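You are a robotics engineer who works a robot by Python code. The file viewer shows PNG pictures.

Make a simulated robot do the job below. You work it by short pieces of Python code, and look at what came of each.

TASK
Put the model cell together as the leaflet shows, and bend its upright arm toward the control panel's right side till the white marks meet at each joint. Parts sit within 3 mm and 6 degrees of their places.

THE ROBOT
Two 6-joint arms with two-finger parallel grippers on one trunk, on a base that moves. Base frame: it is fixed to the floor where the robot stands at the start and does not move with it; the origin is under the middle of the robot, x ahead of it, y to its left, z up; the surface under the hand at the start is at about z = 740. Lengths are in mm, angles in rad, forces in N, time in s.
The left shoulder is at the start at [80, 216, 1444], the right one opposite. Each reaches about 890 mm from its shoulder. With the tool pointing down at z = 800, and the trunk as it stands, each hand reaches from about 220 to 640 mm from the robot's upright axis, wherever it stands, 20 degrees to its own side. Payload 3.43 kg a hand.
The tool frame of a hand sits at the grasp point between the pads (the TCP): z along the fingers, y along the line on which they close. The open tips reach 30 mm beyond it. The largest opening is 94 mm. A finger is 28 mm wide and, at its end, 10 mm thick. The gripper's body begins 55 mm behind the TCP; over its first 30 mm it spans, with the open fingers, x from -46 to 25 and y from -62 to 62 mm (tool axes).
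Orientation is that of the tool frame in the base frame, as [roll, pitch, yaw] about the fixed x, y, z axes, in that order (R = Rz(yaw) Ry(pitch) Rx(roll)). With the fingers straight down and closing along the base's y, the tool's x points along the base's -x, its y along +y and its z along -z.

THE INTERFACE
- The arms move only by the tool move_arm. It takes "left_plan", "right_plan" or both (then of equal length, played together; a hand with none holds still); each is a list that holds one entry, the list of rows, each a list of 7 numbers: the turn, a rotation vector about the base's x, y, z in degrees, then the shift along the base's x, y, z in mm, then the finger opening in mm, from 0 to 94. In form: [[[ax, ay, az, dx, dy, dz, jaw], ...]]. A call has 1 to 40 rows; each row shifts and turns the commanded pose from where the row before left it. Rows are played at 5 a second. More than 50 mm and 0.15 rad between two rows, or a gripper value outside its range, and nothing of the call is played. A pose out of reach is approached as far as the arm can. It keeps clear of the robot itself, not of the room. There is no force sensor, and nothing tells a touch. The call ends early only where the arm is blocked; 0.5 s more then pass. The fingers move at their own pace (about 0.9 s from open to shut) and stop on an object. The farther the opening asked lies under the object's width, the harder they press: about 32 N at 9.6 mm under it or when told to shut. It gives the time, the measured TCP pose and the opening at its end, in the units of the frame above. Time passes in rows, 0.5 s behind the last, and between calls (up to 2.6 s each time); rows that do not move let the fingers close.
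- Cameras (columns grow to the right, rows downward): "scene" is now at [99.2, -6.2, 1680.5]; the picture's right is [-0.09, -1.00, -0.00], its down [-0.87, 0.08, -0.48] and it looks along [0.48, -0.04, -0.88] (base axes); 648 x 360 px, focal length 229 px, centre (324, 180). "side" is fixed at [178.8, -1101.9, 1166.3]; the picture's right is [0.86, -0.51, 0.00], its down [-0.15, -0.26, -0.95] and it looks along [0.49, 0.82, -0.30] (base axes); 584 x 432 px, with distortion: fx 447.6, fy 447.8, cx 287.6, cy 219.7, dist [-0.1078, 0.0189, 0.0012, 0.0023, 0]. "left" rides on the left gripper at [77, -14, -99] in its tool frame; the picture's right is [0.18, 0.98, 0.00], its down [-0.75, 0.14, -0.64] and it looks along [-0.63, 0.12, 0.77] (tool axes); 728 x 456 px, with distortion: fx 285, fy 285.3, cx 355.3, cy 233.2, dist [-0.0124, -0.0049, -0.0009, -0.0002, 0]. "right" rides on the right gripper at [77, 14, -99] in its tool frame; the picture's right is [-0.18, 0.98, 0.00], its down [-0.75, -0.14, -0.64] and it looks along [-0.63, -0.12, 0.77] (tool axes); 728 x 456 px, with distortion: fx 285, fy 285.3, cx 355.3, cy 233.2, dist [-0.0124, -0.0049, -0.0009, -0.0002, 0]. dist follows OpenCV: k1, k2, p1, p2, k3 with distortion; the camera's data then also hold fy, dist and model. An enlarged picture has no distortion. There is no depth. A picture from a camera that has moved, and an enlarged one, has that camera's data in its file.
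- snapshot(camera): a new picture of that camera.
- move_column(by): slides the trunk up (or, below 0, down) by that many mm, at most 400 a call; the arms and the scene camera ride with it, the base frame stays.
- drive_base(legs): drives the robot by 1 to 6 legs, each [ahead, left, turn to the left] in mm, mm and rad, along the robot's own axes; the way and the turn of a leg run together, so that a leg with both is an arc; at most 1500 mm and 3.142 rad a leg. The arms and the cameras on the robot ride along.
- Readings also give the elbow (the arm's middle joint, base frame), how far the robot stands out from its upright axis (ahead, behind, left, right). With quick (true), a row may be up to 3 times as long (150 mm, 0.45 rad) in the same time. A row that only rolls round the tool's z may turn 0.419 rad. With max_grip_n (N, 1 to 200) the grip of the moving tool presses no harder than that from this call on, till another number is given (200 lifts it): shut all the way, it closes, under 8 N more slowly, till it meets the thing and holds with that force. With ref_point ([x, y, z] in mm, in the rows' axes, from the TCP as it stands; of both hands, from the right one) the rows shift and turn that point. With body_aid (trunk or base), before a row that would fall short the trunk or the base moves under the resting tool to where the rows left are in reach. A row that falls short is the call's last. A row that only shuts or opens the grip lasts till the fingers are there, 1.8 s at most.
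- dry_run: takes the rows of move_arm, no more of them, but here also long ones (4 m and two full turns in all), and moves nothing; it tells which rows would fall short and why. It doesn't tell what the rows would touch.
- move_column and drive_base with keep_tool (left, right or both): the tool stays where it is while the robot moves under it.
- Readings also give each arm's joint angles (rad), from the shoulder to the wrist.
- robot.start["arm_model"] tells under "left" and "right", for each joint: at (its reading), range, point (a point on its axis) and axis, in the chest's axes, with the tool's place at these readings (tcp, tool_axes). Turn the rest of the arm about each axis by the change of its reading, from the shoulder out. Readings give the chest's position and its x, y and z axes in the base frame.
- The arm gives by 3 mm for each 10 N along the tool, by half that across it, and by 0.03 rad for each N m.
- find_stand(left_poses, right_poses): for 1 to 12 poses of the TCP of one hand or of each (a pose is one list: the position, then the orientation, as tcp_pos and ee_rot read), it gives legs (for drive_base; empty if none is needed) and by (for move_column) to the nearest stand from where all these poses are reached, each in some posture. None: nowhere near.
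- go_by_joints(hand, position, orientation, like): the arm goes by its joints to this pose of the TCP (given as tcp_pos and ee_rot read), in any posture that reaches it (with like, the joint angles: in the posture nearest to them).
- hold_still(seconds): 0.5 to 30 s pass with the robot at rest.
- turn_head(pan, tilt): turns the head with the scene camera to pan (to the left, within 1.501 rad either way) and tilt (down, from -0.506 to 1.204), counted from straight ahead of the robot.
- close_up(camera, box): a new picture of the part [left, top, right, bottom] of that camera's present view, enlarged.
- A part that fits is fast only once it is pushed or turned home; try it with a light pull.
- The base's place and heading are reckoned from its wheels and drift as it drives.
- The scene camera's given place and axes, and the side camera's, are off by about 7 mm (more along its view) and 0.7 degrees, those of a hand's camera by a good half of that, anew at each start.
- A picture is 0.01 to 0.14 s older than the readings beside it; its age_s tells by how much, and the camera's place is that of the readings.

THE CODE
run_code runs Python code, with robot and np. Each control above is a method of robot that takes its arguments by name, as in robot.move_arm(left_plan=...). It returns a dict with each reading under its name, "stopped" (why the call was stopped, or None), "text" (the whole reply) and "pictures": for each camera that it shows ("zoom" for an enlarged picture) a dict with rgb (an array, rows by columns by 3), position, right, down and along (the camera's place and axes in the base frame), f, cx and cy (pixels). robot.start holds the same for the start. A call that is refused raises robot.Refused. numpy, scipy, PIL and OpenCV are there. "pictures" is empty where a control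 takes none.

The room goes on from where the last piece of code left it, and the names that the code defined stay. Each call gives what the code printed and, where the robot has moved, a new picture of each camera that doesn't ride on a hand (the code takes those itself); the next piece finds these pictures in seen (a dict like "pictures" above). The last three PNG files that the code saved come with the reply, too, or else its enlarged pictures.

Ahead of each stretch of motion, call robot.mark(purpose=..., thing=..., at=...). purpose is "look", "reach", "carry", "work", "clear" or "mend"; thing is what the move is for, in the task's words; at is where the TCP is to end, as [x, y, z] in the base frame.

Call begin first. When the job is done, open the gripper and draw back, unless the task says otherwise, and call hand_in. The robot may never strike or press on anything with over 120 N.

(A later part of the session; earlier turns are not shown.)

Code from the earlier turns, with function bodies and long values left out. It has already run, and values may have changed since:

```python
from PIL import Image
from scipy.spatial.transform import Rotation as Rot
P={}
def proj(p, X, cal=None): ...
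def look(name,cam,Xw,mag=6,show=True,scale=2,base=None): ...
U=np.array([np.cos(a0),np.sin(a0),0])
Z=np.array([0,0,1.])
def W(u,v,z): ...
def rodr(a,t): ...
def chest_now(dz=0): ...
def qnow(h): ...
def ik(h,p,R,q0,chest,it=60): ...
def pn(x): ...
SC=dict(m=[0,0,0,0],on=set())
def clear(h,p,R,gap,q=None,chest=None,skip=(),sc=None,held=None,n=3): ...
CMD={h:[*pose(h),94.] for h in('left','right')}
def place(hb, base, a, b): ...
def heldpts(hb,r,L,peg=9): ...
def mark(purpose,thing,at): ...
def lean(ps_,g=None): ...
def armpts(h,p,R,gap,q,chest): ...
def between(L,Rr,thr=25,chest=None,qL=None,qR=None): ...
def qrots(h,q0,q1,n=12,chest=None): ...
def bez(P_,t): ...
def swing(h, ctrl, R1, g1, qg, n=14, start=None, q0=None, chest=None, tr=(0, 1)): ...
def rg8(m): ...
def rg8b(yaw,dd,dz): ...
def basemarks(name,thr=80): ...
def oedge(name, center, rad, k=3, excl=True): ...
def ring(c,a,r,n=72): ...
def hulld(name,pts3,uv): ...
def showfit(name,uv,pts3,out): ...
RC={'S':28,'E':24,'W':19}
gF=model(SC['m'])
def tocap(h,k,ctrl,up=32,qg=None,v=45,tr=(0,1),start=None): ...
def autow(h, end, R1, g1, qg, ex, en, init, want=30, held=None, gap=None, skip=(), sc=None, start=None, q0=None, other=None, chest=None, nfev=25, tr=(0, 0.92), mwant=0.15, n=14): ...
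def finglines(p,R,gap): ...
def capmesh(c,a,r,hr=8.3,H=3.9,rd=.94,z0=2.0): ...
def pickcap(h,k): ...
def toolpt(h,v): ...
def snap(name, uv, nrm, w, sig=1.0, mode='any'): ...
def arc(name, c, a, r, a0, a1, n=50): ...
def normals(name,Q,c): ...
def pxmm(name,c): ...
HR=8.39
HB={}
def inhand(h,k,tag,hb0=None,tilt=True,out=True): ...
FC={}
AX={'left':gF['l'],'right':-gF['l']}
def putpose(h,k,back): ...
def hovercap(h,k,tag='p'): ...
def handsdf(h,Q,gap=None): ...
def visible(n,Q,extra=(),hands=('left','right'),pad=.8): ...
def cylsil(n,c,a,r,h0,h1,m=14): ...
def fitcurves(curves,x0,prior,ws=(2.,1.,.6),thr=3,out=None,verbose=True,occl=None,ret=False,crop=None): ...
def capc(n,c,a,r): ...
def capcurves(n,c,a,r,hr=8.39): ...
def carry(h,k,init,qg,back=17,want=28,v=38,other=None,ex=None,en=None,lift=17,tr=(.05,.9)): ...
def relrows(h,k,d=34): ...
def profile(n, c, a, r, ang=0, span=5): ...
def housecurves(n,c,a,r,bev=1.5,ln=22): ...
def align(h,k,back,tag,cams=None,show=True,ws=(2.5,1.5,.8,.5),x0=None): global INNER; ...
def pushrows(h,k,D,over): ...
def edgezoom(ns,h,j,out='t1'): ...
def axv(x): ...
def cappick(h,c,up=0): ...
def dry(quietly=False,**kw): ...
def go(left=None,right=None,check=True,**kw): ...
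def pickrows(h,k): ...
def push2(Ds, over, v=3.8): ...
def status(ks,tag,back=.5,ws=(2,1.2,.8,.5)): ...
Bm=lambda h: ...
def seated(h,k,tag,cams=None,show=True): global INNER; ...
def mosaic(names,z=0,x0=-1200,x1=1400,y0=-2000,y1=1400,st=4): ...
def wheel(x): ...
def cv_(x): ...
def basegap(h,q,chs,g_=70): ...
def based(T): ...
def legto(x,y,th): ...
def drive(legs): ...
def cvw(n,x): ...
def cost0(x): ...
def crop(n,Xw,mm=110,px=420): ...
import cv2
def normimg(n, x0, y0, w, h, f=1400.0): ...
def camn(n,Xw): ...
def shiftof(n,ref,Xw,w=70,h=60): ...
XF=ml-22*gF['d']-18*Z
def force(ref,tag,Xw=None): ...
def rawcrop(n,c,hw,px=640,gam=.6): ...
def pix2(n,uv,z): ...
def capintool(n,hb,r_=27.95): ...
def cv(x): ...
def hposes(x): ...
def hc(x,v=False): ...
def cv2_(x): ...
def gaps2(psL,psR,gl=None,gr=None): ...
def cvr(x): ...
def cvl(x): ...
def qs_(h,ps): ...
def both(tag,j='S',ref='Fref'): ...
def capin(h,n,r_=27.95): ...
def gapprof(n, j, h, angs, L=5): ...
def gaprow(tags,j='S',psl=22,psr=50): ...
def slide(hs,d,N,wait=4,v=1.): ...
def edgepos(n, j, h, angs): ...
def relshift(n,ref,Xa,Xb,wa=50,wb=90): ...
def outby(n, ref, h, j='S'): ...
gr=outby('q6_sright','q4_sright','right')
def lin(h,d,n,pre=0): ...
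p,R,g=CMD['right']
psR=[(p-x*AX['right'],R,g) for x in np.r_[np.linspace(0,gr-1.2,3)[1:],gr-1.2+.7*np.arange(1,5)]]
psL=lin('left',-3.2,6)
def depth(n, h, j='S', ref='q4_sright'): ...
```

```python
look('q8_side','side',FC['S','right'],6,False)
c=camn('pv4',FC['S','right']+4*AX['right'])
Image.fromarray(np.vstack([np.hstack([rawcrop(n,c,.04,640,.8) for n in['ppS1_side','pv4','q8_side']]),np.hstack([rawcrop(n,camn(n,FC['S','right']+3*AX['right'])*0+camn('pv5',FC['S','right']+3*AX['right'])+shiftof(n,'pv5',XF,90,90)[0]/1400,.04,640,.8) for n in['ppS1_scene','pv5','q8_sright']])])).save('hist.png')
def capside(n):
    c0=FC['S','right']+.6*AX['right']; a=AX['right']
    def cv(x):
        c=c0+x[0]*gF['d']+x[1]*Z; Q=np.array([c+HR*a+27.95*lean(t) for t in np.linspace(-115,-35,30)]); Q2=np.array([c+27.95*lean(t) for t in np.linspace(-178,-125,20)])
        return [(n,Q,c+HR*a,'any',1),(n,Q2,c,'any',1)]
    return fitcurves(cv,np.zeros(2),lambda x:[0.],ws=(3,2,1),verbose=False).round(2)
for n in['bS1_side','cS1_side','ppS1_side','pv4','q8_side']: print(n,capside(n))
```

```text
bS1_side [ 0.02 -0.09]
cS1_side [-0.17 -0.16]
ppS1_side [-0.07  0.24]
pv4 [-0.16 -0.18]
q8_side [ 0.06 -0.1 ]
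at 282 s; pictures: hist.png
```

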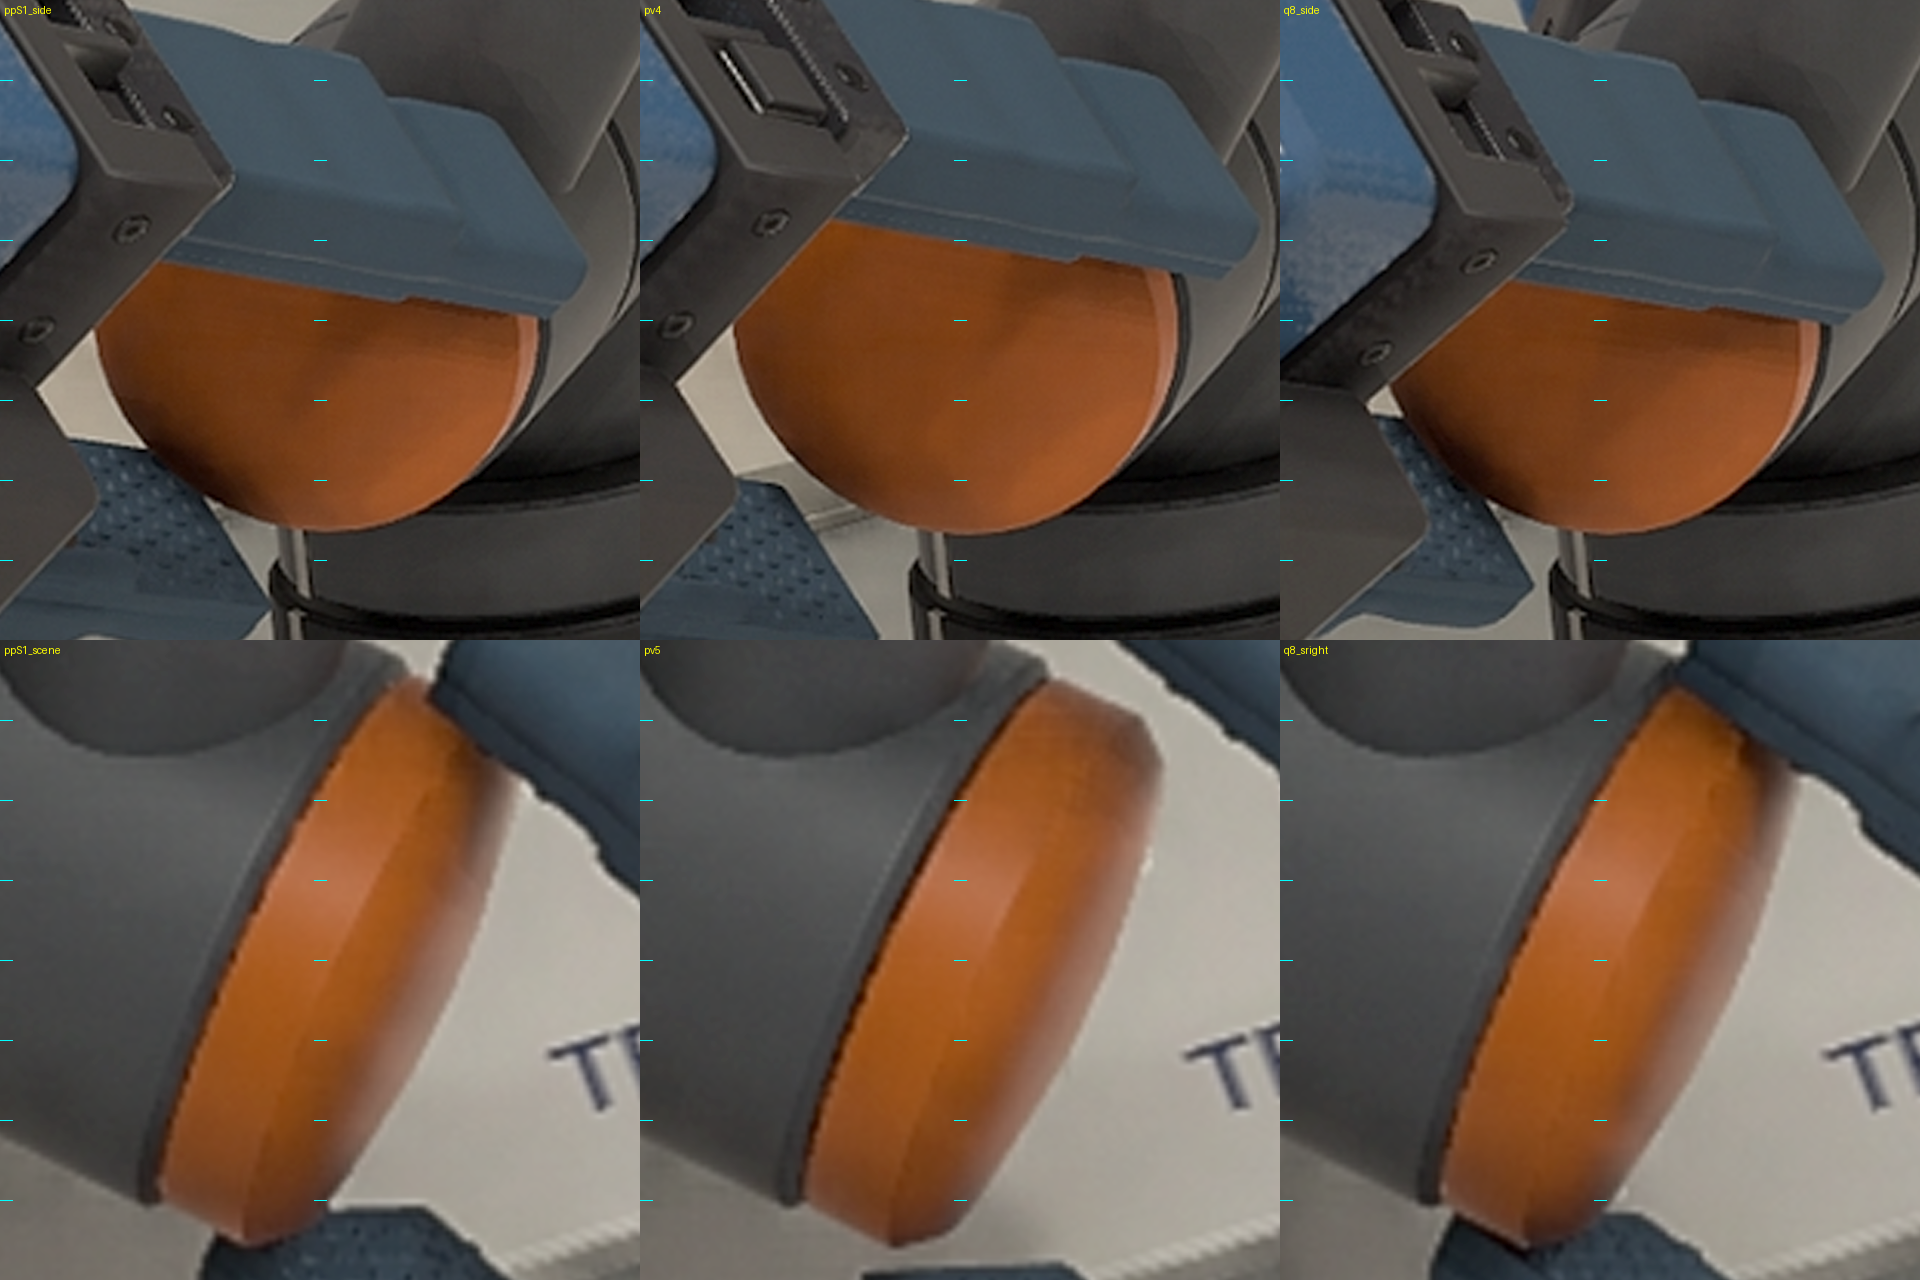

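```python
go(right=lin('right',-1.5,3))
both('q9'); capin('right','q9_right'); capin('left','q9_left'); print('right',depth('q9_sright','right'),'left',depth('q9_sleft','left'))
Image.fromarray(gaprow(['q4','q8','q9'])).save('hist2.png')
```

```text
left [485.8  46.6 843. ] err [ 0.84 -1.1  -0.6 ] [ 0.15  0.05 -0.24] gap 55.3 q [ 0.07  0.23  1.21  1.37 -1.74  0.18]
right [396.3 -98.9 844.4] err [-1.81 -2.97 -2.65] [0.04 0.18 0.22] gap 55.0 q [-0.03 -0.55  2.09  0.97 -0.7   1.26]
chest [2.1, -11.9, 1299.3] t 282.9 stopped None
trunk shift [-0.2  -0.07] ~ net force toward the left 2 N cc 0.994
right cap against tool d,z,out [-0.01  0.06  1.49]
left cap against tool d,z,out [ 0.98 -0.58  0.77]
right 44.72 left 60.96
at 283 s; pictures: scene, side, hist.png, hist2.png
```

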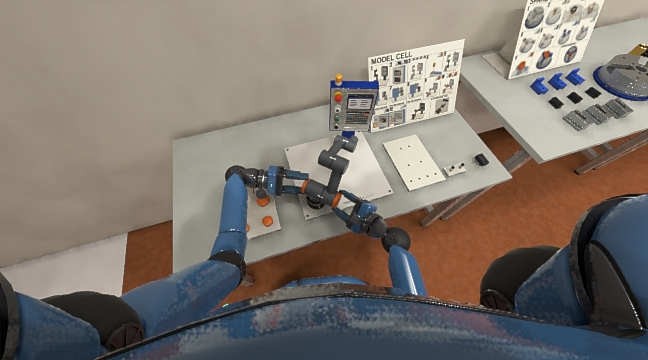

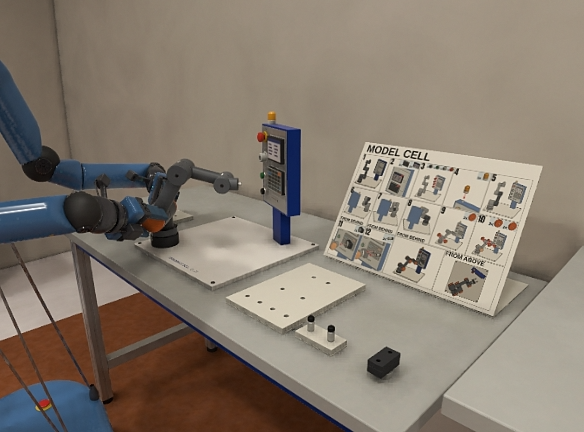

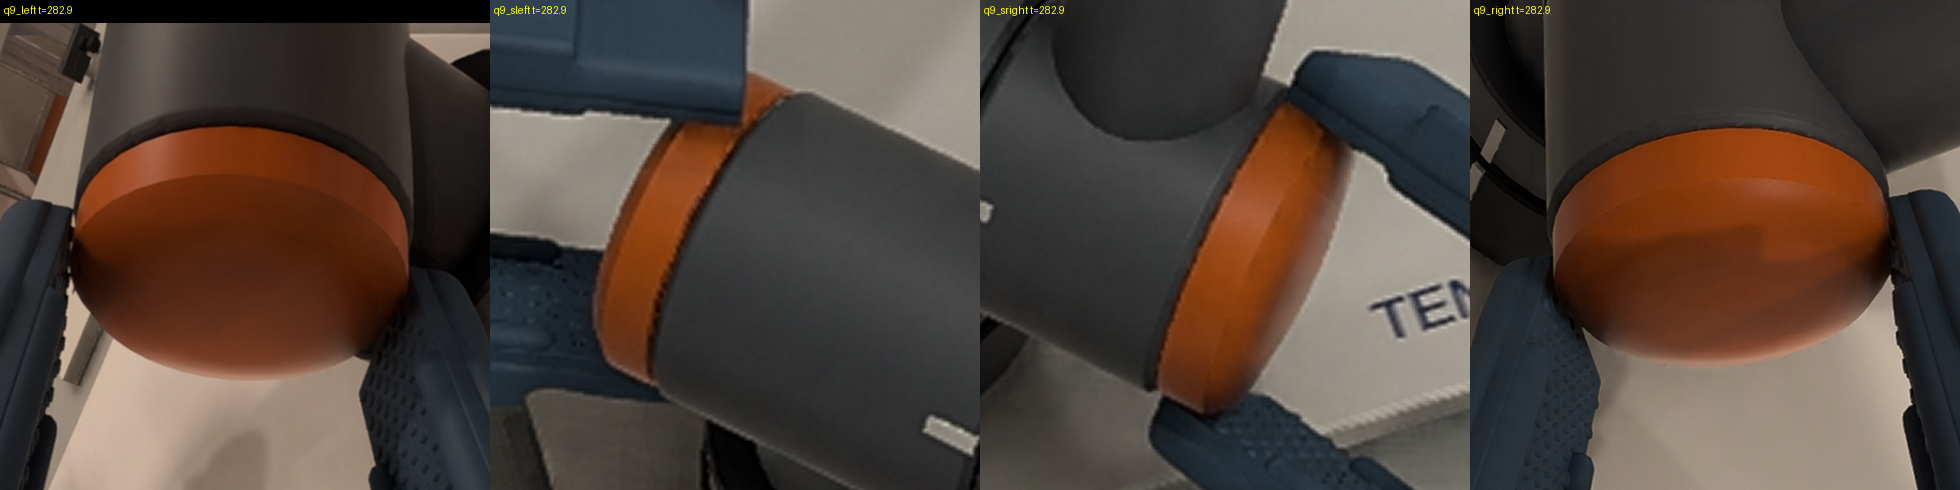

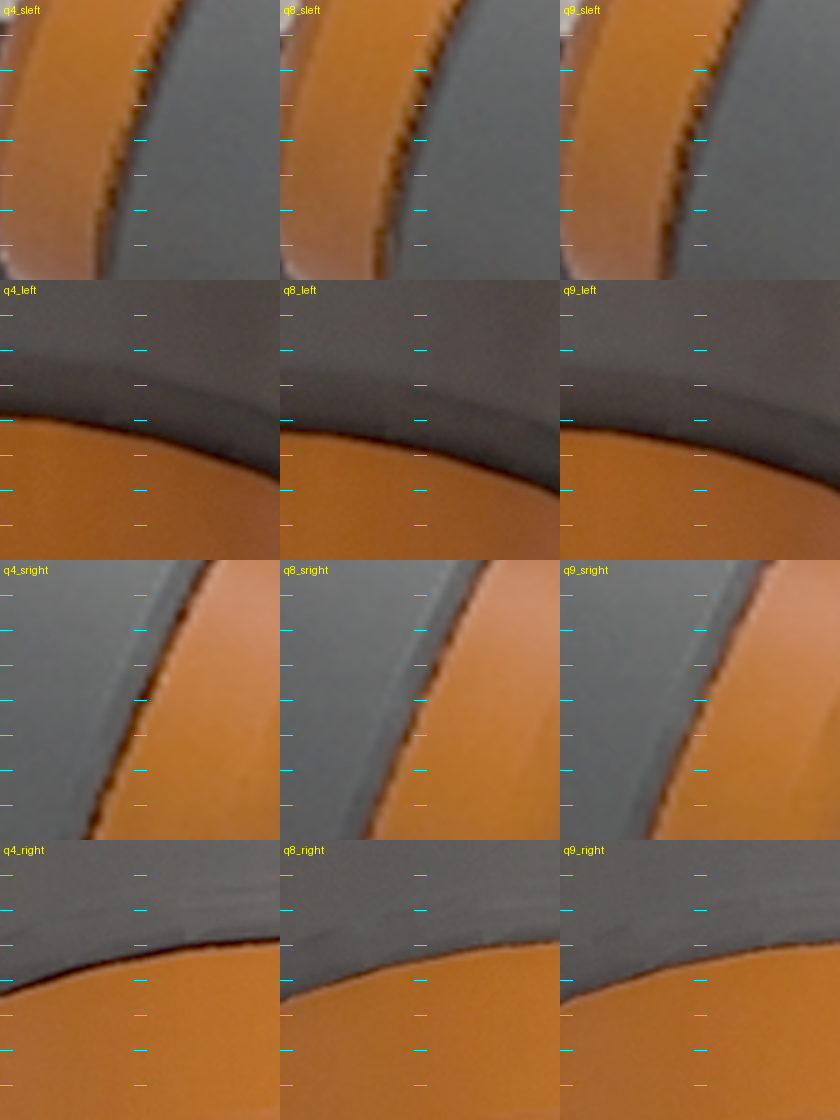

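```python
mark('work','large orange cap',CMD['left'][0]+3.5*AX['left']); go(left=lin('left',3.5,4))
both('qa'); capin('right','qa_right'); capin('left','qa_left'); print('right',depth('qa_sright','right'),'left',depth('qa_sleft','left'))
```

```text
left [486.   46.6 842.8] err [-0.79 -4.09 -0.8 ] [-0.17  0.23 -0.3 ] gap 55.2 q [ 0.07  0.24  1.2   1.37 -1.74  0.18]
right [396.3 -98.9 844.4] err [-1.81 -2.97 -2.65] [0.04 0.18 0.22] gap 55.0 q [-0.03 -0.55  2.09  0.97 -0.7   1.27]
chest [3.0, -11.5, 1298.7] t 283.8 stopped None
trunk shift [-0.81 -0.27] ~ net force toward the left 8 N cc 0.986
right cap against tool d,z,out [-0.05  0.08  1.53]
left cap against tool d,z,out [ 1.16 -0.55  0.55]
right 44.71 left 61.1
at 284 s; pictures: scene, side, hist.png
```

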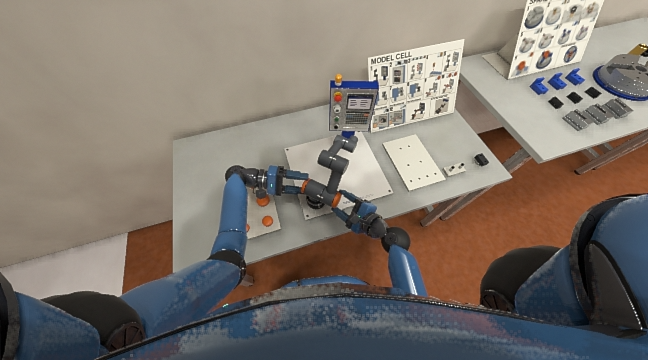

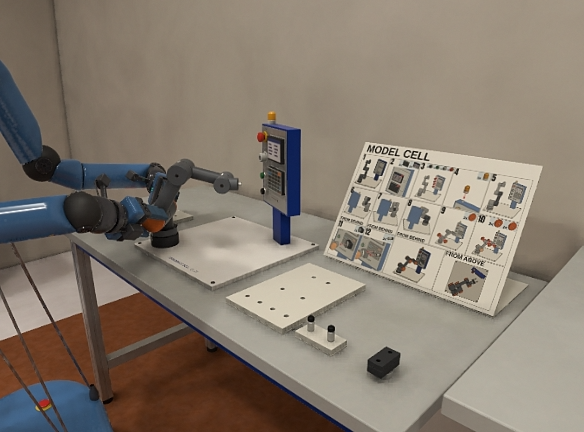

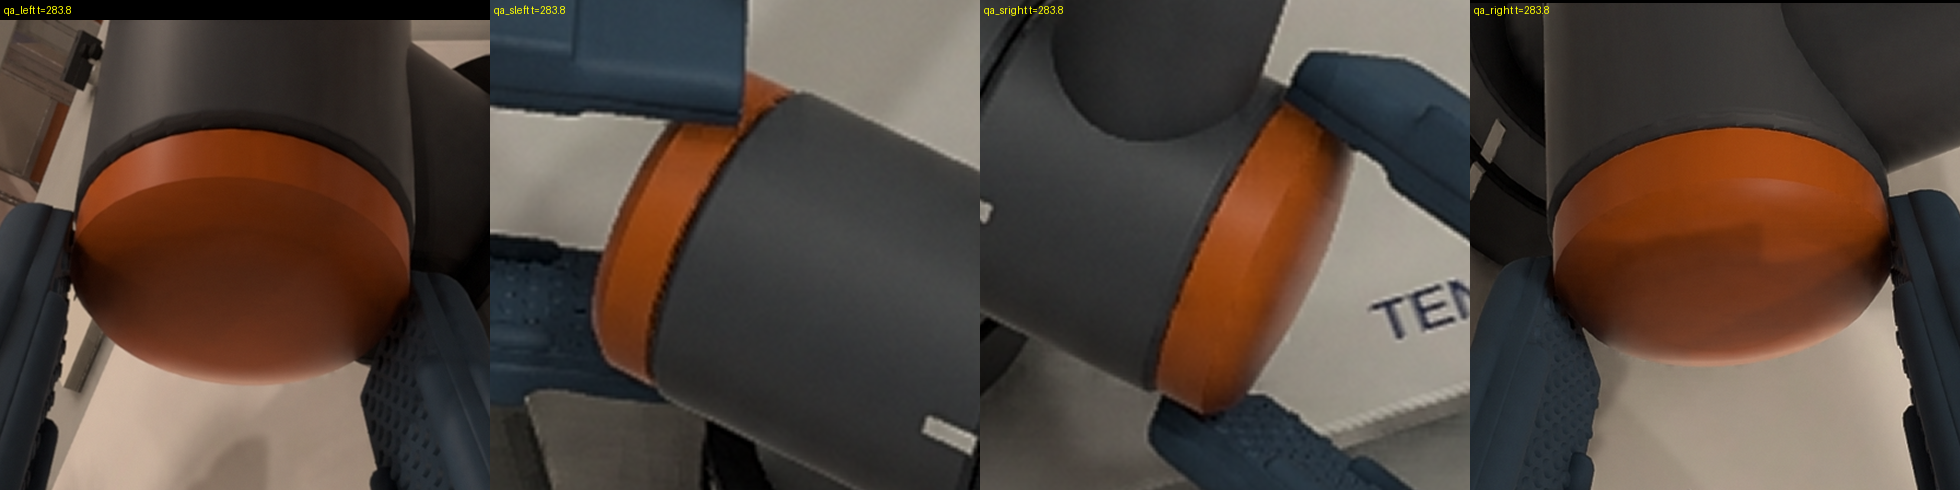

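```python
mark('work','large orange cap',CMD['right'][0]+3.9*AX['right']); go(left=lin('left',-1.9,4),right=lin('right',3.9,5))
both('qb'); capin('right','qb_right'); capin('left','qb_left'); print('right',depth('qb_sright','right'),'left',depth('qb_sleft','left'))
```

```text
left [486.2  46.9 842.7] err [ 0.4  -2.17 -0.9 ] [-0.17  0.23 -0.41] gap 55.2 q [ 0.07  0.24  1.2   1.37 -1.74  0.18]
right [ 395.9 -100.1  844.9] err [-0.17 -0.84 -2.15] [0.13 0.08 0.16] gap 55.0 q [-0.01 -0.55  2.09  0.99 -0.71  1.24]
chest [3.1, -10.2, 1300.1] t 285.6 stopped None
trunk shift [ 0.44 -0.25] ~ net force toward the left -4 N cc 0.989
right cap against tool d,z,out [-0.04  0.06  1.45]
left cap against tool d,z,out [ 1.12 -0.52  0.22]
right 46.02 left 61.0
at 286 s; pictures: scene, side, hist.png
```

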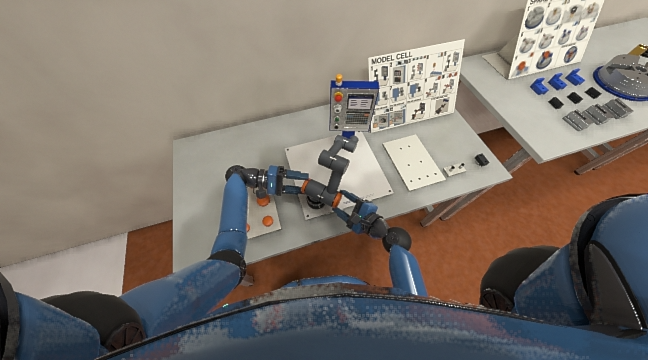

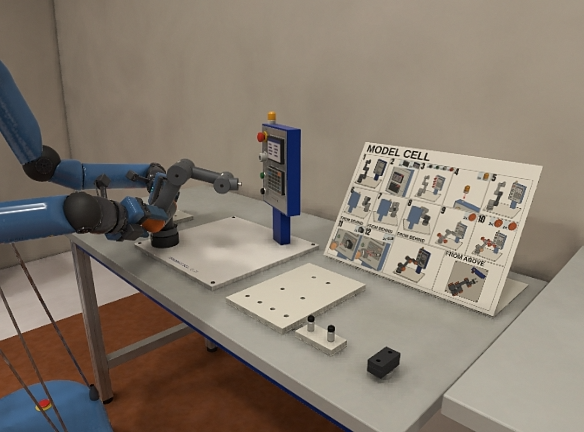

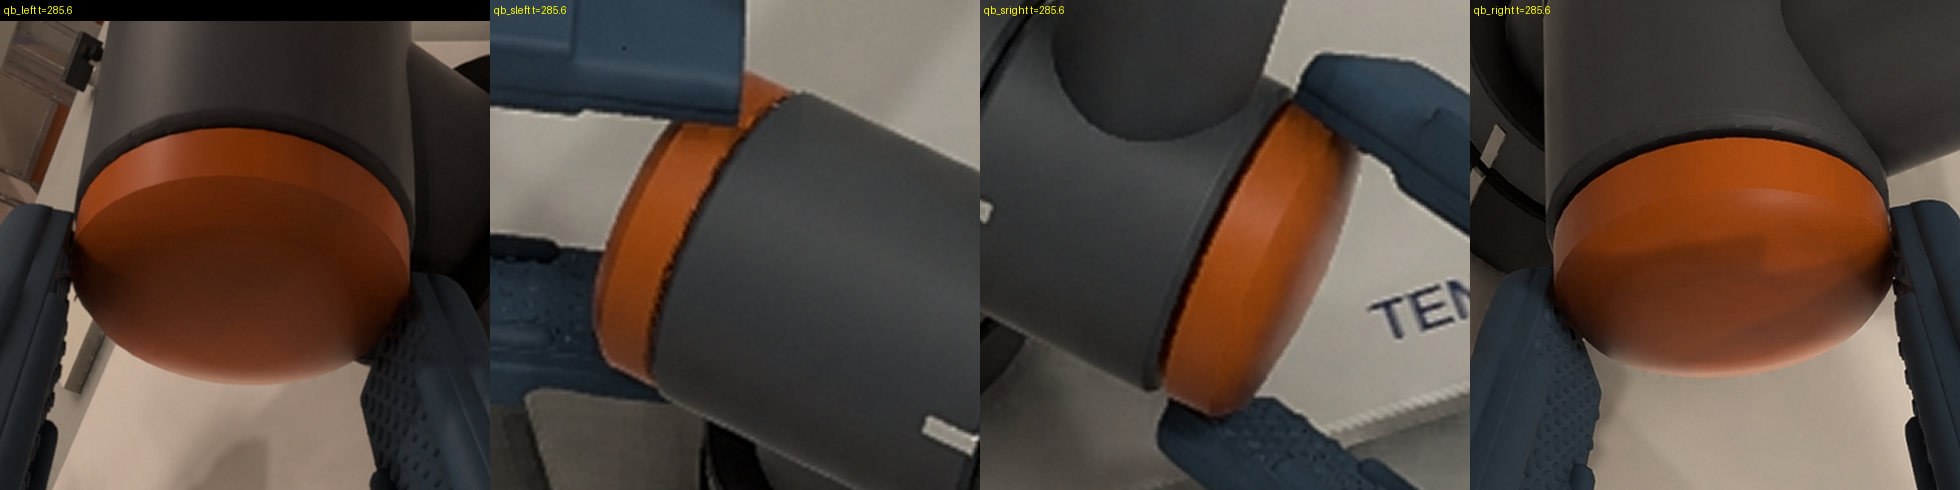

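```python
mark('mend','large orange cap',CMD['right'][0]-1.3*AX['right']); go(right=lin('right',-5.8,5,pre=4),max_grip_n=20)
both('qc'); capin('right','qc_right'); capin('left','qc_left'); print('right',depth('qc_sright','right'),'left',depth('qc_sleft','left'))
look('qc_f1','right',FC['S','right']+28*lean(135),6,False); look('qc_f2','right',FC['S','right']+28*lean(-35),6,False)
Image.fromarray(np.hstack([rawcrop(n,camn(n,FC['S','right']+28*lean(a)),.06,700) for n,a in(('qc_f2',-35),('qc_f1',135))])).save('hist2.png')
```

```text
left [486.2  46.7 842.8] err [ 0.4  -2.37 -0.8 ] [-0.01  0.17 -0.47] gap 55.3 q [ 0.07  0.24  1.2   1.37 -1.74  0.18]
right [397.2 -98.7 845.4] err [-1.9  -4.39 -1.65] [-0.19  0.16  0.37] gap 54.5 q [-0.02 -0.54  2.09  0.97 -0.71  1.26]
chest [1.8, -11.1, 1298.6] t 287.5 stopped None
trunk shift [-0.57 -0.5 ] ~ net force toward the left 6 N cc 0.993
right cap against tool d,z,out [-0.06  0.08  1.53]
left cap against tool d,z,out [ 0.98 -0.53  0.37]
right 44.95 left 61.1
at 288 s; pictures: scene, side, hist.png, hist2.png
```

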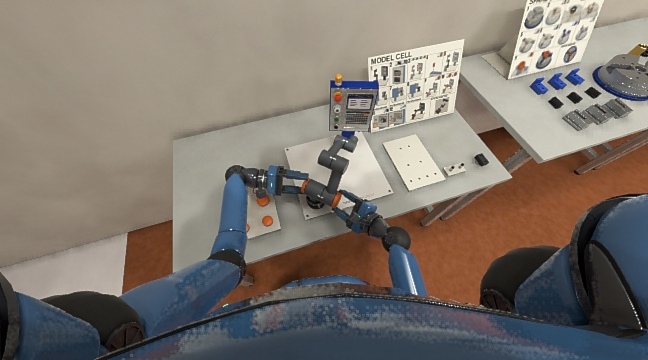

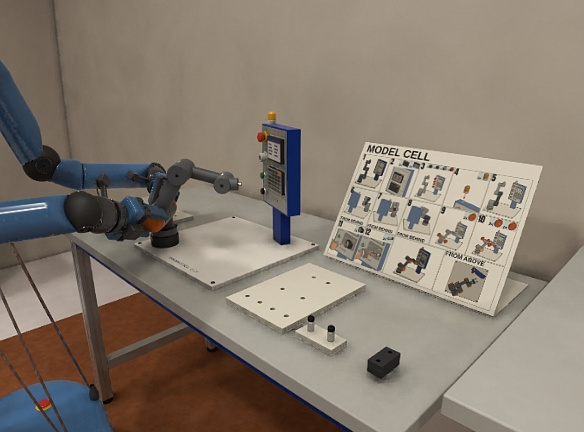

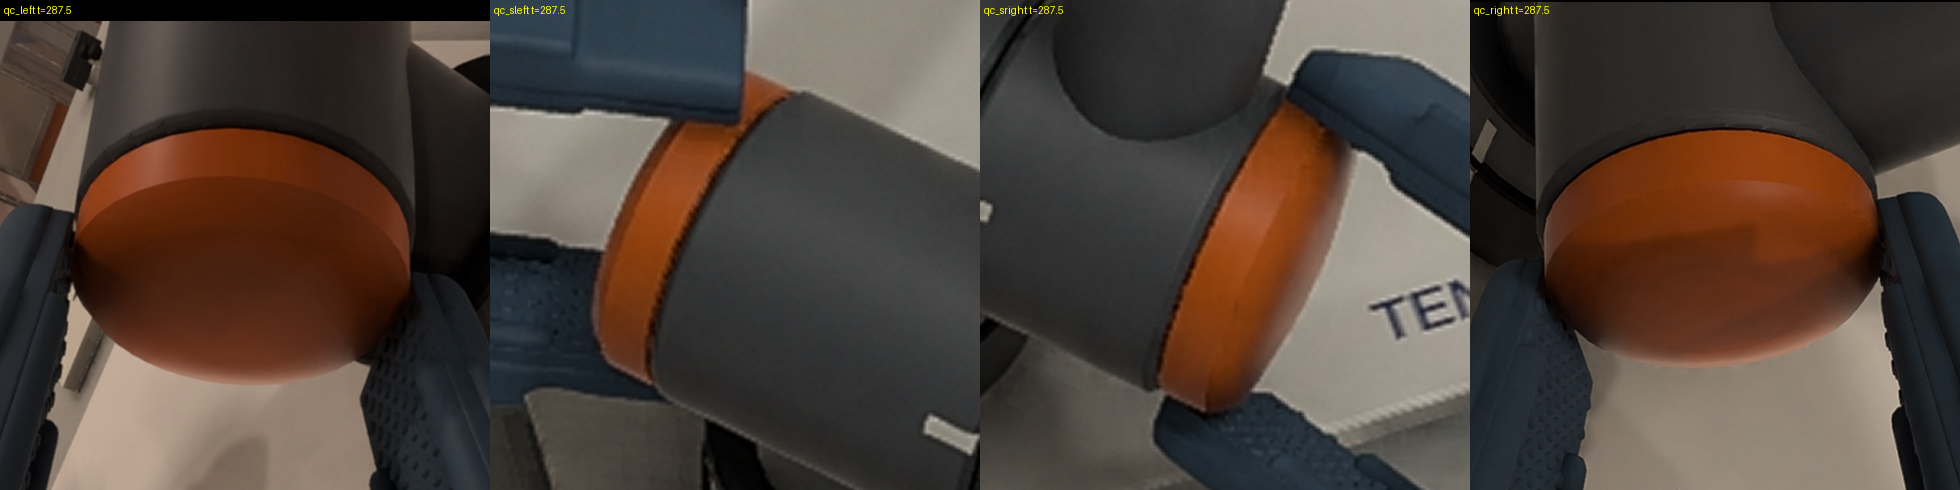

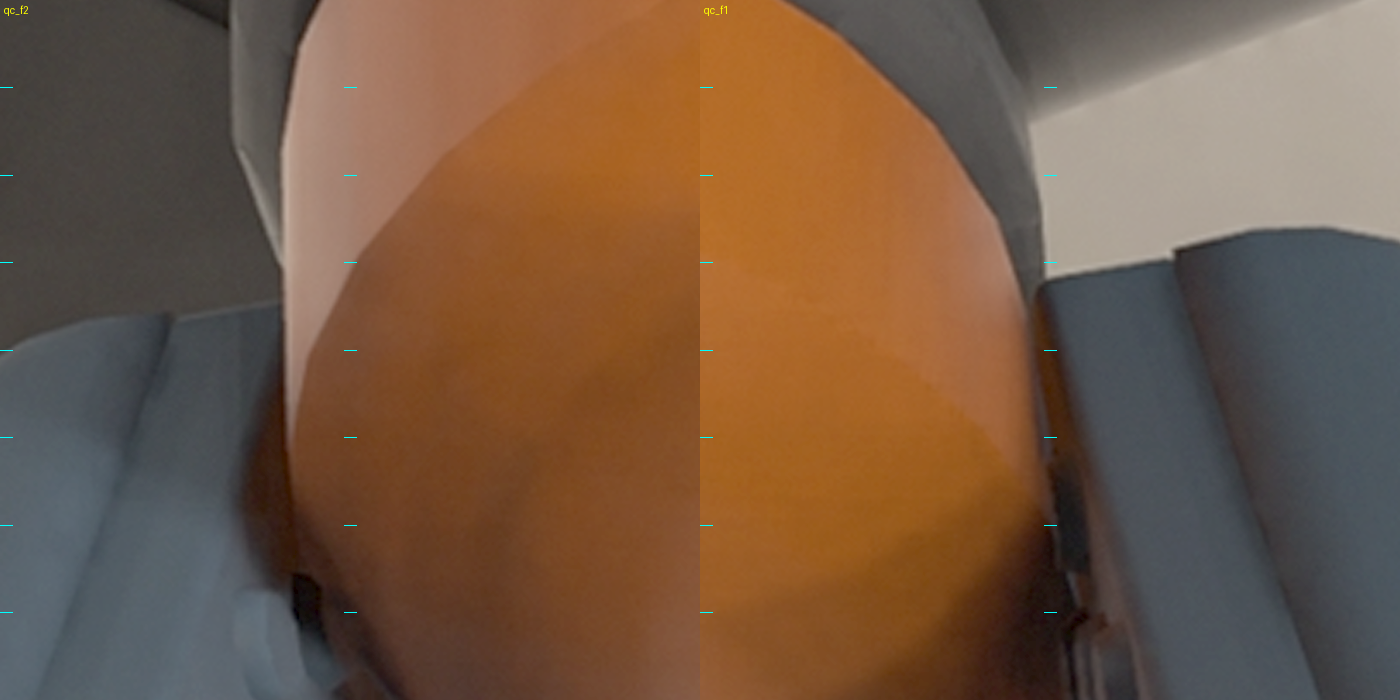

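```python
look('qc_side','side',FC['S','right'],6,False); print('lateral',capside('qc_side'))
go(right=lin('right',2.9,4),left=lin('left',-.9,4))
both('qd'); capin('right','qd_right'); capin('left','qd_left'); dR,dL=depth('qd_sright','right'),depth('qd_sleft','left'); print('right',dR,'left',dL)
Image.fromarray(gaprow(['q4','q9','qc','qd'])).save('hist2.png')
```

```text
lateral [ 0.29 -0.17]
left [486.1  46.6 842.7] err [ 0.77 -1.7  -0.9 ] [-0.06  0.11 -0.22] gap 55.2 q [ 0.07  0.24  1.21  1.37 -1.74  0.18]
right [397.2 -98.8 845.3] err [-0.39 -2.01 -1.75] [-0.12  0.13  0.39] gap 54.5 q [-0.02 -0.55  2.09  0.98 -0.71  1.25]
chest [2.9, -11.1, 1298.4] t 288.7 stopped None
trunk shift [ 0.27 -0.13] ~ net force toward the left -3 N cc 0.988
right cap against tool d,z,out [-0.02  0.04  1.47]
left cap against tool d,z,out [ 0.83 -0.39  0.69]
right 45.08 left 61.04
at 289 s; pictures: scene, side, hist.png, hist2.png
```

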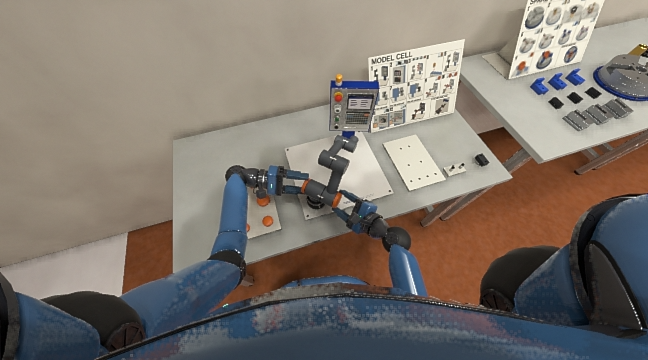

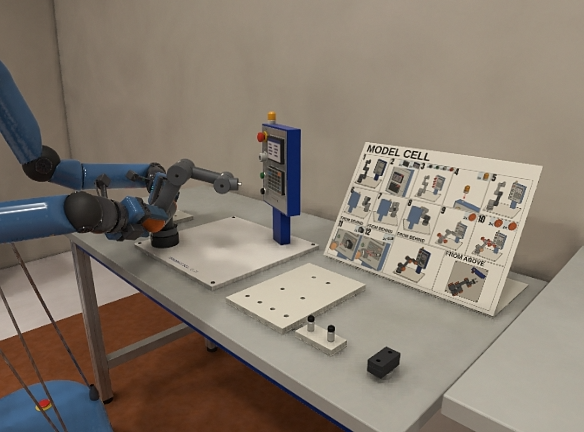

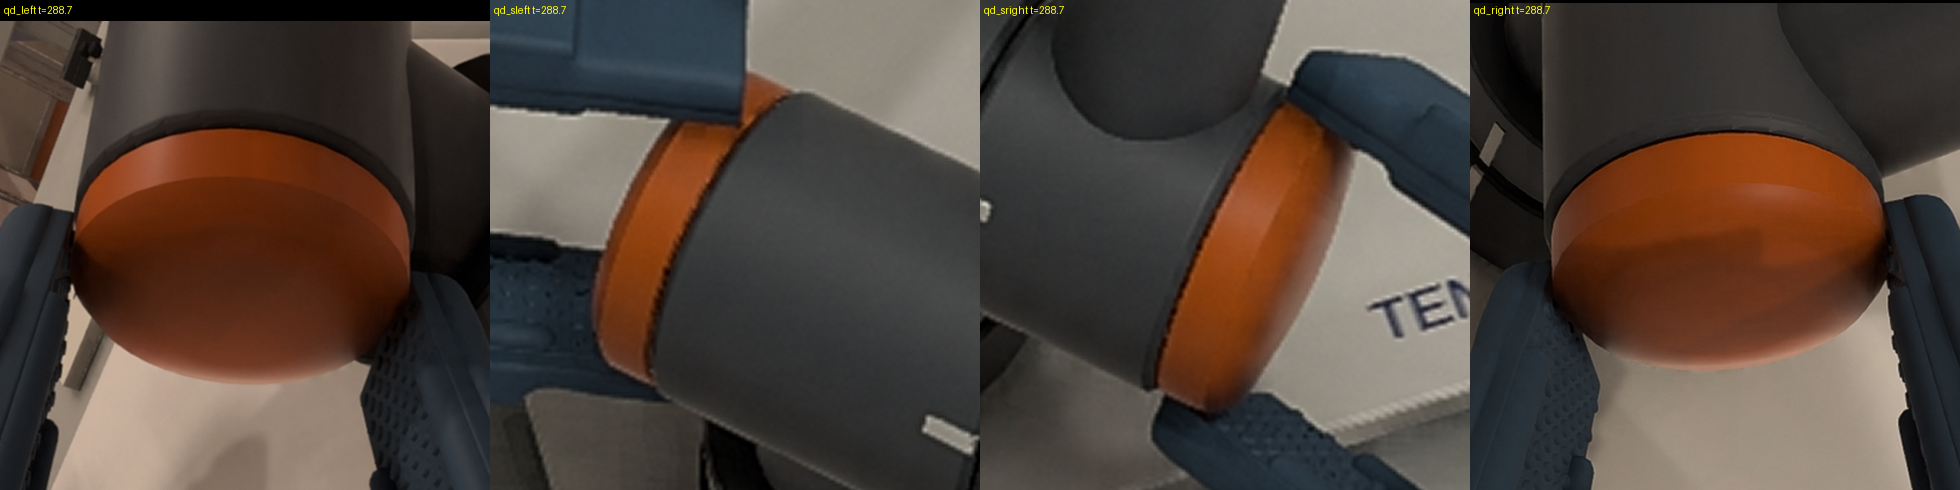

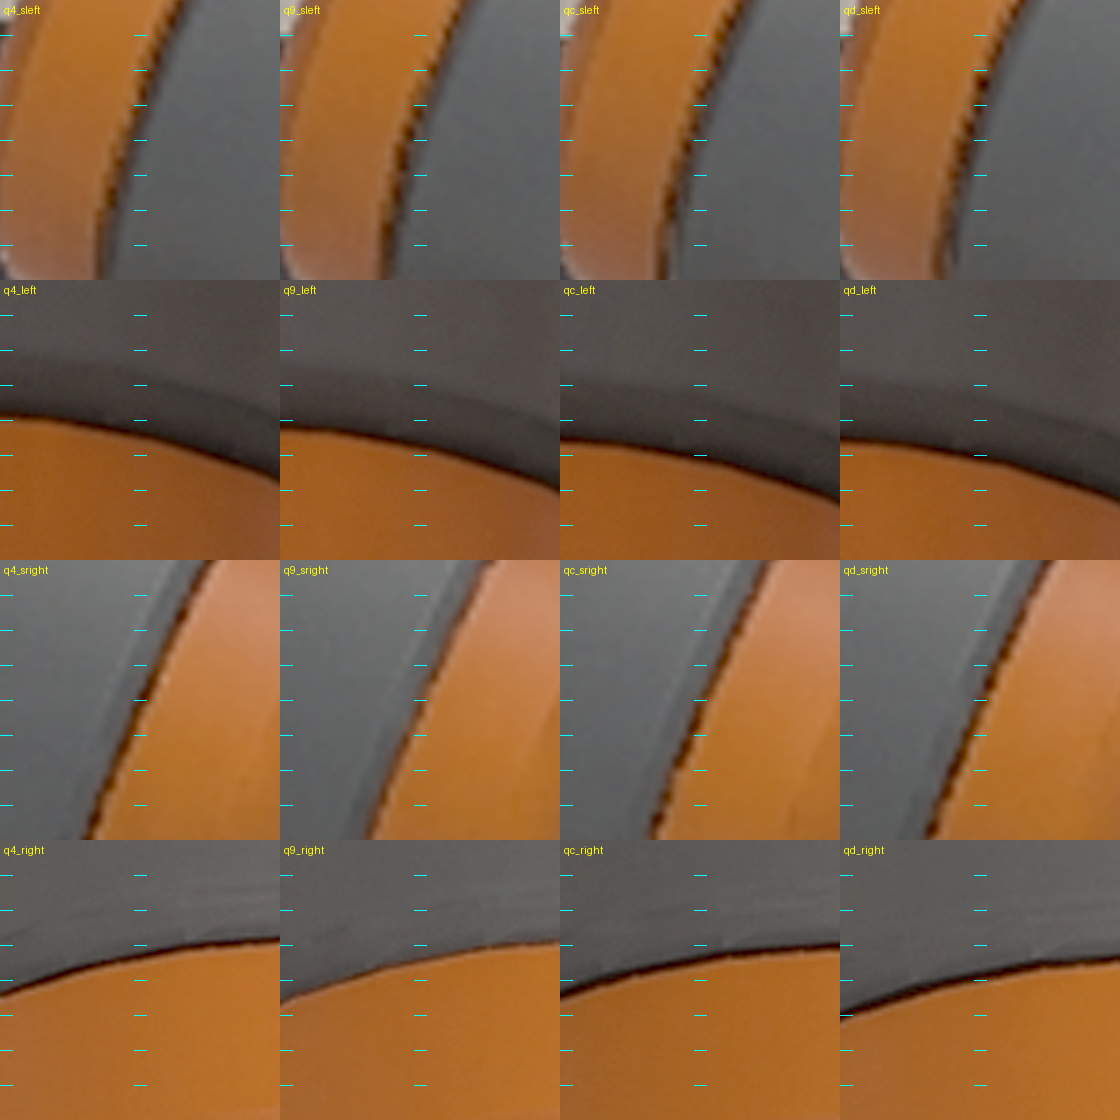

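```python
mark('work','large orange cap',CMD['right'][0]+2.3*AX['right']); go(right=lin('right',1.,2)); 
go(right=lin('right',1.4,3,pre=3),max_grip_n=1)
both('qe'); capin('right','qe_right'); capin('left','qe_left'); dR,dL=depth('qe_sright','right'),depth('qe_sleft','left'); print('right',dR,'left',dL)
Image.fromarray(gaprow(['qb','qc','qd','qe'])).save('hist2.png')
```

```text
left [486.1  46.6 842.7] err [ 0.77 -1.7  -0.9 ] [-0.06  0.11 -0.22] gap 55.2 q [ 0.07  0.24  1.21  1.37 -1.74  0.18]
right [397.1 -98.7 845. ] err [ 0.04 -1.06 -2.05] [ 0.1  -0.02  0.31] gap 54.5 q [-0.01 -0.54  2.08  0.99 -0.71  1.24]
chest [2.9, -11.0, 1298.5] t 289.2 stopped None
left [486.1  46.6 842.7] err [ 0.77 -1.7  -0.9 ] [-0.06  0.11 -0.22] gap 55.2 q [ 0.07  0.24  1.21  1.37 -1.74  0.18]
right [397.8 -98.3 843. ] err [ 1.47  0.53 -4.05] [ 0.03 -0.18  0.08] gap 55.1 q [-0.01 -0.55  2.08  0.99 -0.7   1.24]
chest [3.2, -10.6, 1298.4] t 290.5 stopped None
trunk shift [ 0.43 -0.07] ~ net force toward the left -4 N cc 0.995
right cap against tool d,z,out [-0.23  0.43  2.01]
left cap against tool d,z,out [ 0.85 -0.36  0.69]
right 45.6 left 61.09
at 291 s; pictures: scene, side, hist.png, hist2.png
```

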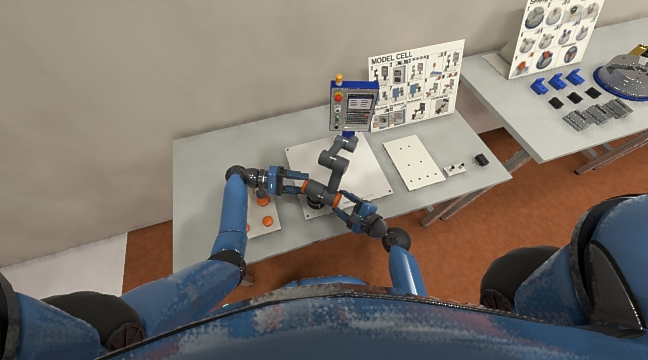

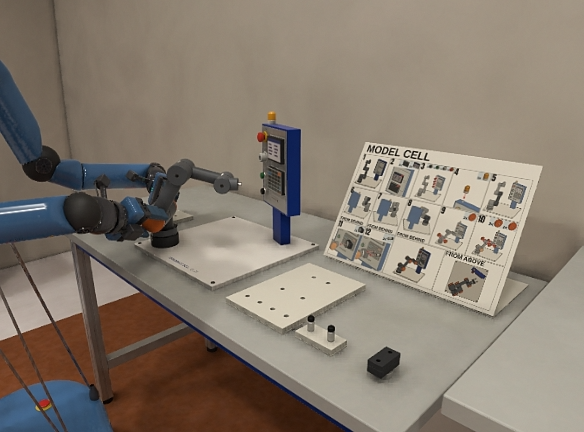

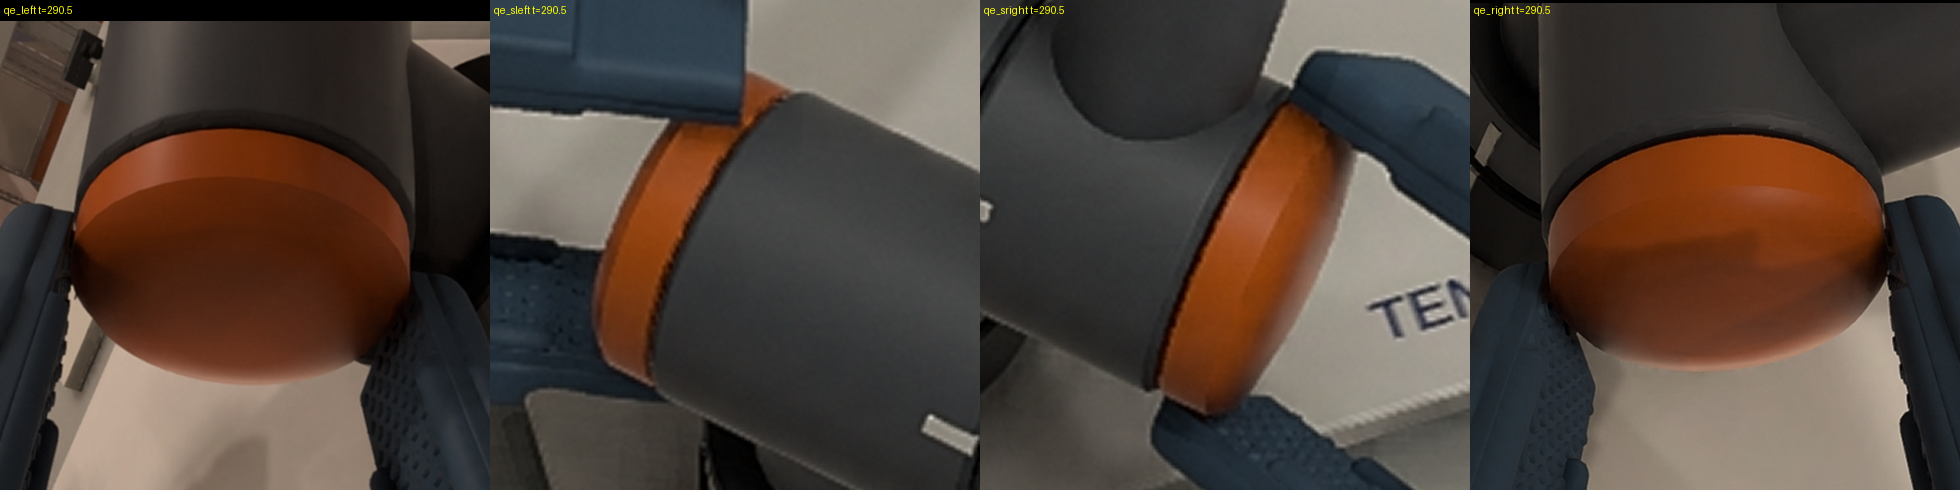

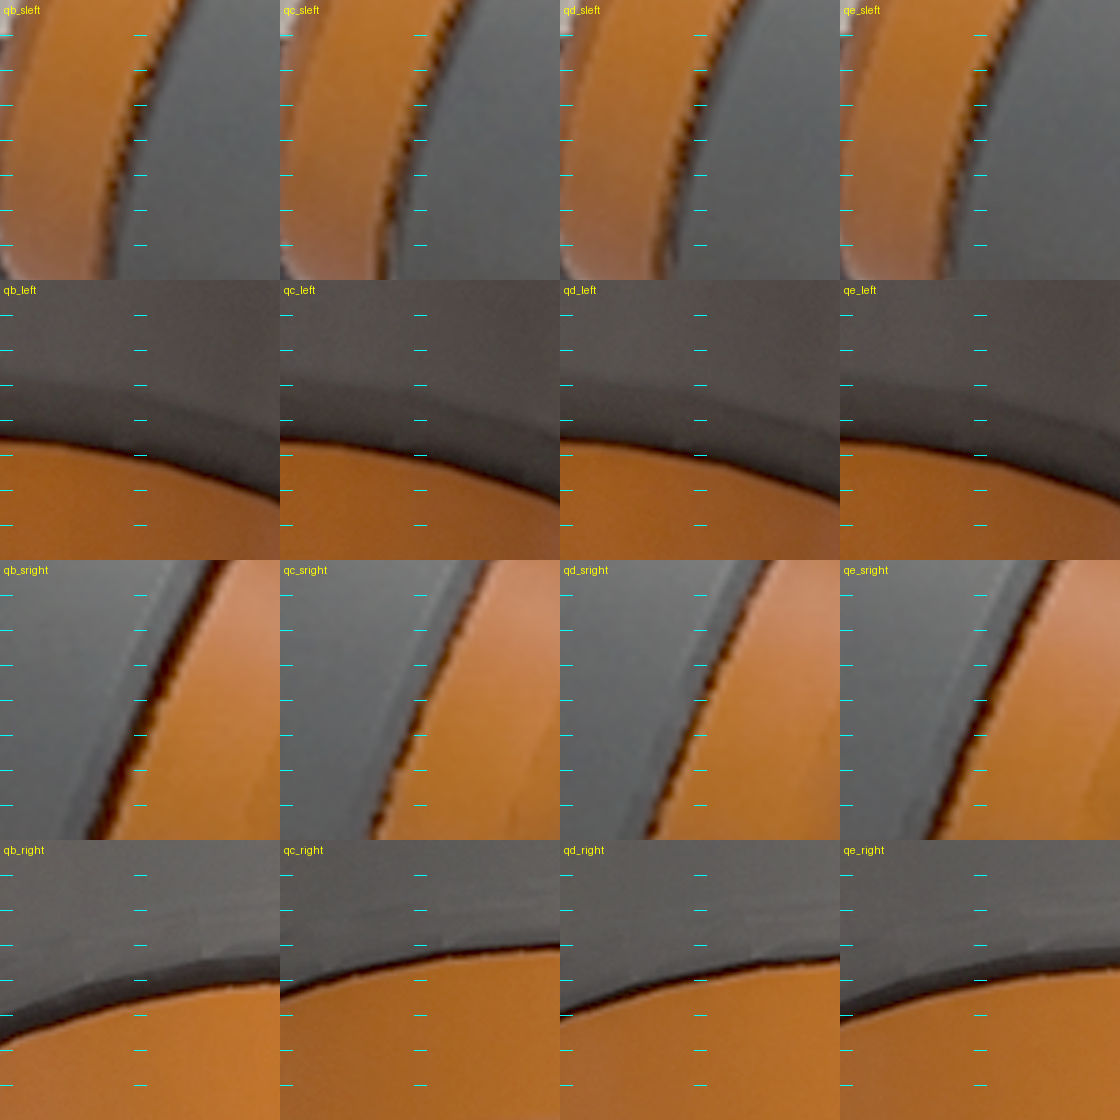

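```python
p,R,g=CMD['left']; mark('clear','large orange cap',p); go(left=[(p,R,63.)])
look('qf_sleft','scene',FC['S','left'],6,False); print('left depth',depth('qf_sleft','left'))
h='right'; HB[h]=inhand(h,'S1','qf',HB[h],out=False); hb=HB[h]; print('h0',-(hb[0]@hb[1])-(30*-hb[1][2]+13.7*-hb[1][0]) if 0 else (np.array([13.7,0,30])-hb[0])@hb[1])
ch=chest_now(); sc0={'m':SC['m'],'on':SC['on']-{'SR'}}
for c in([390,-215],[400,-230],[420,-200]):
    for yaw in(0,25,50,75):
        b=rodr(Z,np.radians(yaw))@-U; zc=(740.7 if (np.r_[c,0]-W(0,0,0))@U<-45 else 751)+8.6; p,R=place(hb,np.r_[c,zc],Z,b); q,e=ik(h,p,R,qnow(h),ch)
        print(c,round((np.r_[c,0]-W(0,0,0))@U),yaw,q.round(2),round(e,1),round(np.degrees(np.linalg.norm(Rot.from_matrix(R@CMD[h][1].T).as_rotvec()))),clear(h,p,R,66,q,ch,(),sc0,heldpts(hb,28,13),n=3))
```

```text
left [484.   47.3 843.9] err [-1.33 -1.    0.3 ] [-0.06  0.11 -0.22] gap 63.2 q [ 0.07  0.23  1.21  1.37 -1.74  0.18]
right [397.8 -98.6 843. ] err [ 1.47  0.23 -4.05] [ 0.03 -0.18  0.03] gap 55.0 q [-0.01 -0.55  2.08  0.99 -0.7   1.24]
chest [3.2, -10.9, 1298.4] t 291.3 stopped None
left depth 60.96
fit [-0.47 -0.05 -1.23  1.62 -0.1 ] n [49, 27] med res 0.035
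rqf_S1 in tool [10.99  0.04 30.83] [-0.52  0.   -0.85]
h0 -0.7035093050397373
[390, -215] -66 0 [ 0.12 -0.46  2.14  0.19 -1.17 -0.37] 0.0 123 [(0.3, 'held', 'table'), (8.3, 'fing', 'table'), (26.3, 'held', 'plate')]
[390, -215] -66 25 [ 0.31 -0.37  2.09  0.45 -1.4  -0.97] 0.0 139 [(0.3, 'held', 'table'), (8.3, 'fing', 'table'), (21.5, 'fing', 'plate')]
[390, -215] -66 50 [ 0.38 -0.24  1.99  0.55 -1.67 -1.39] 0.0 155 [(0.3, 'held', 'table'), (8.3, 'fing', 'table'), (14.8, 'fing', 'plate')]
[390, -215] -66 75 [ 0.36 -0.11  1.86  0.55 -1.89 -1.74] 0.0 173 [(0.3, 'held', 'table'), (8.3, 'fing', 'table'), (11.8, 'fing', 'plate')]
[400, -230] -60 0 [ 0.19 -0.43  2.12  0.23 -1.2  -0.43] 0.0 123 [(0.3, 'held', 'table'), (8.3, 'fing', 'table'), (20.3, 'held', 'plate')]
[400, -230] -60 25 [ 0.36 -0.33  2.06  0.46 -1.43 -1.01] 0.0 139 [(0.3, 'held', 'table'), (8.3, 'fing', 'table'), (17.1, 'fing', 'plate')]
[400, -230] -60 50 [ 0.42 -0.2   1.95  0.55 -1.69 -1.42] 0.0 155 [(0.3, 'held', 'table'), (8.3, 'fing', 'table'), (10.7, 'fing', 'plate')]
[400, -230] -60 75 [ 0.4  -0.07  1.82  0.54 -1.91 -1.77] 0.0 173 [(0.3, 'held', 'table'), (6.2, 'fing', 'plate'), (8.3, 'fing', 'table')]
[420, -200] -34 0 [ 0.04 -0.37  2.12  0.14 -1.22 -0.27] 0.0 123 [(9.6, 'held', 'plate'), (10.6, 'held', 'table'), (18.6, 'fing', 'table')]
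[420, -200] -34 25 [ 0.22 -0.3   2.06  0.42 -1.41 -0.86] 0.0 139 [(9.6, 'held', 'plate'), (10.6, 'fing', 'plate'), (10.6, 'held', 'table')]
[420, -200] -34 50 [ 0.3  -0.17  1.96  0.54 -1.66 -1.3 ] 0.0 155 [(8.6, 'fing', 'plate'), (9.6, 'held', 'plate'), (10.6, 'held', 'table')]
[420, -200] -34 75 [ 0.29 -0.04  1.82  0.56 -1.88 -1.66] 0.0 173 [(8.6, 'fing', 'plate'), (9.6, 'held', 'plate'), (10.6, 'held', 'table')]
at 291 s; pictures: scene, side, 1249_zoom.png, 1251_zoom.png
```

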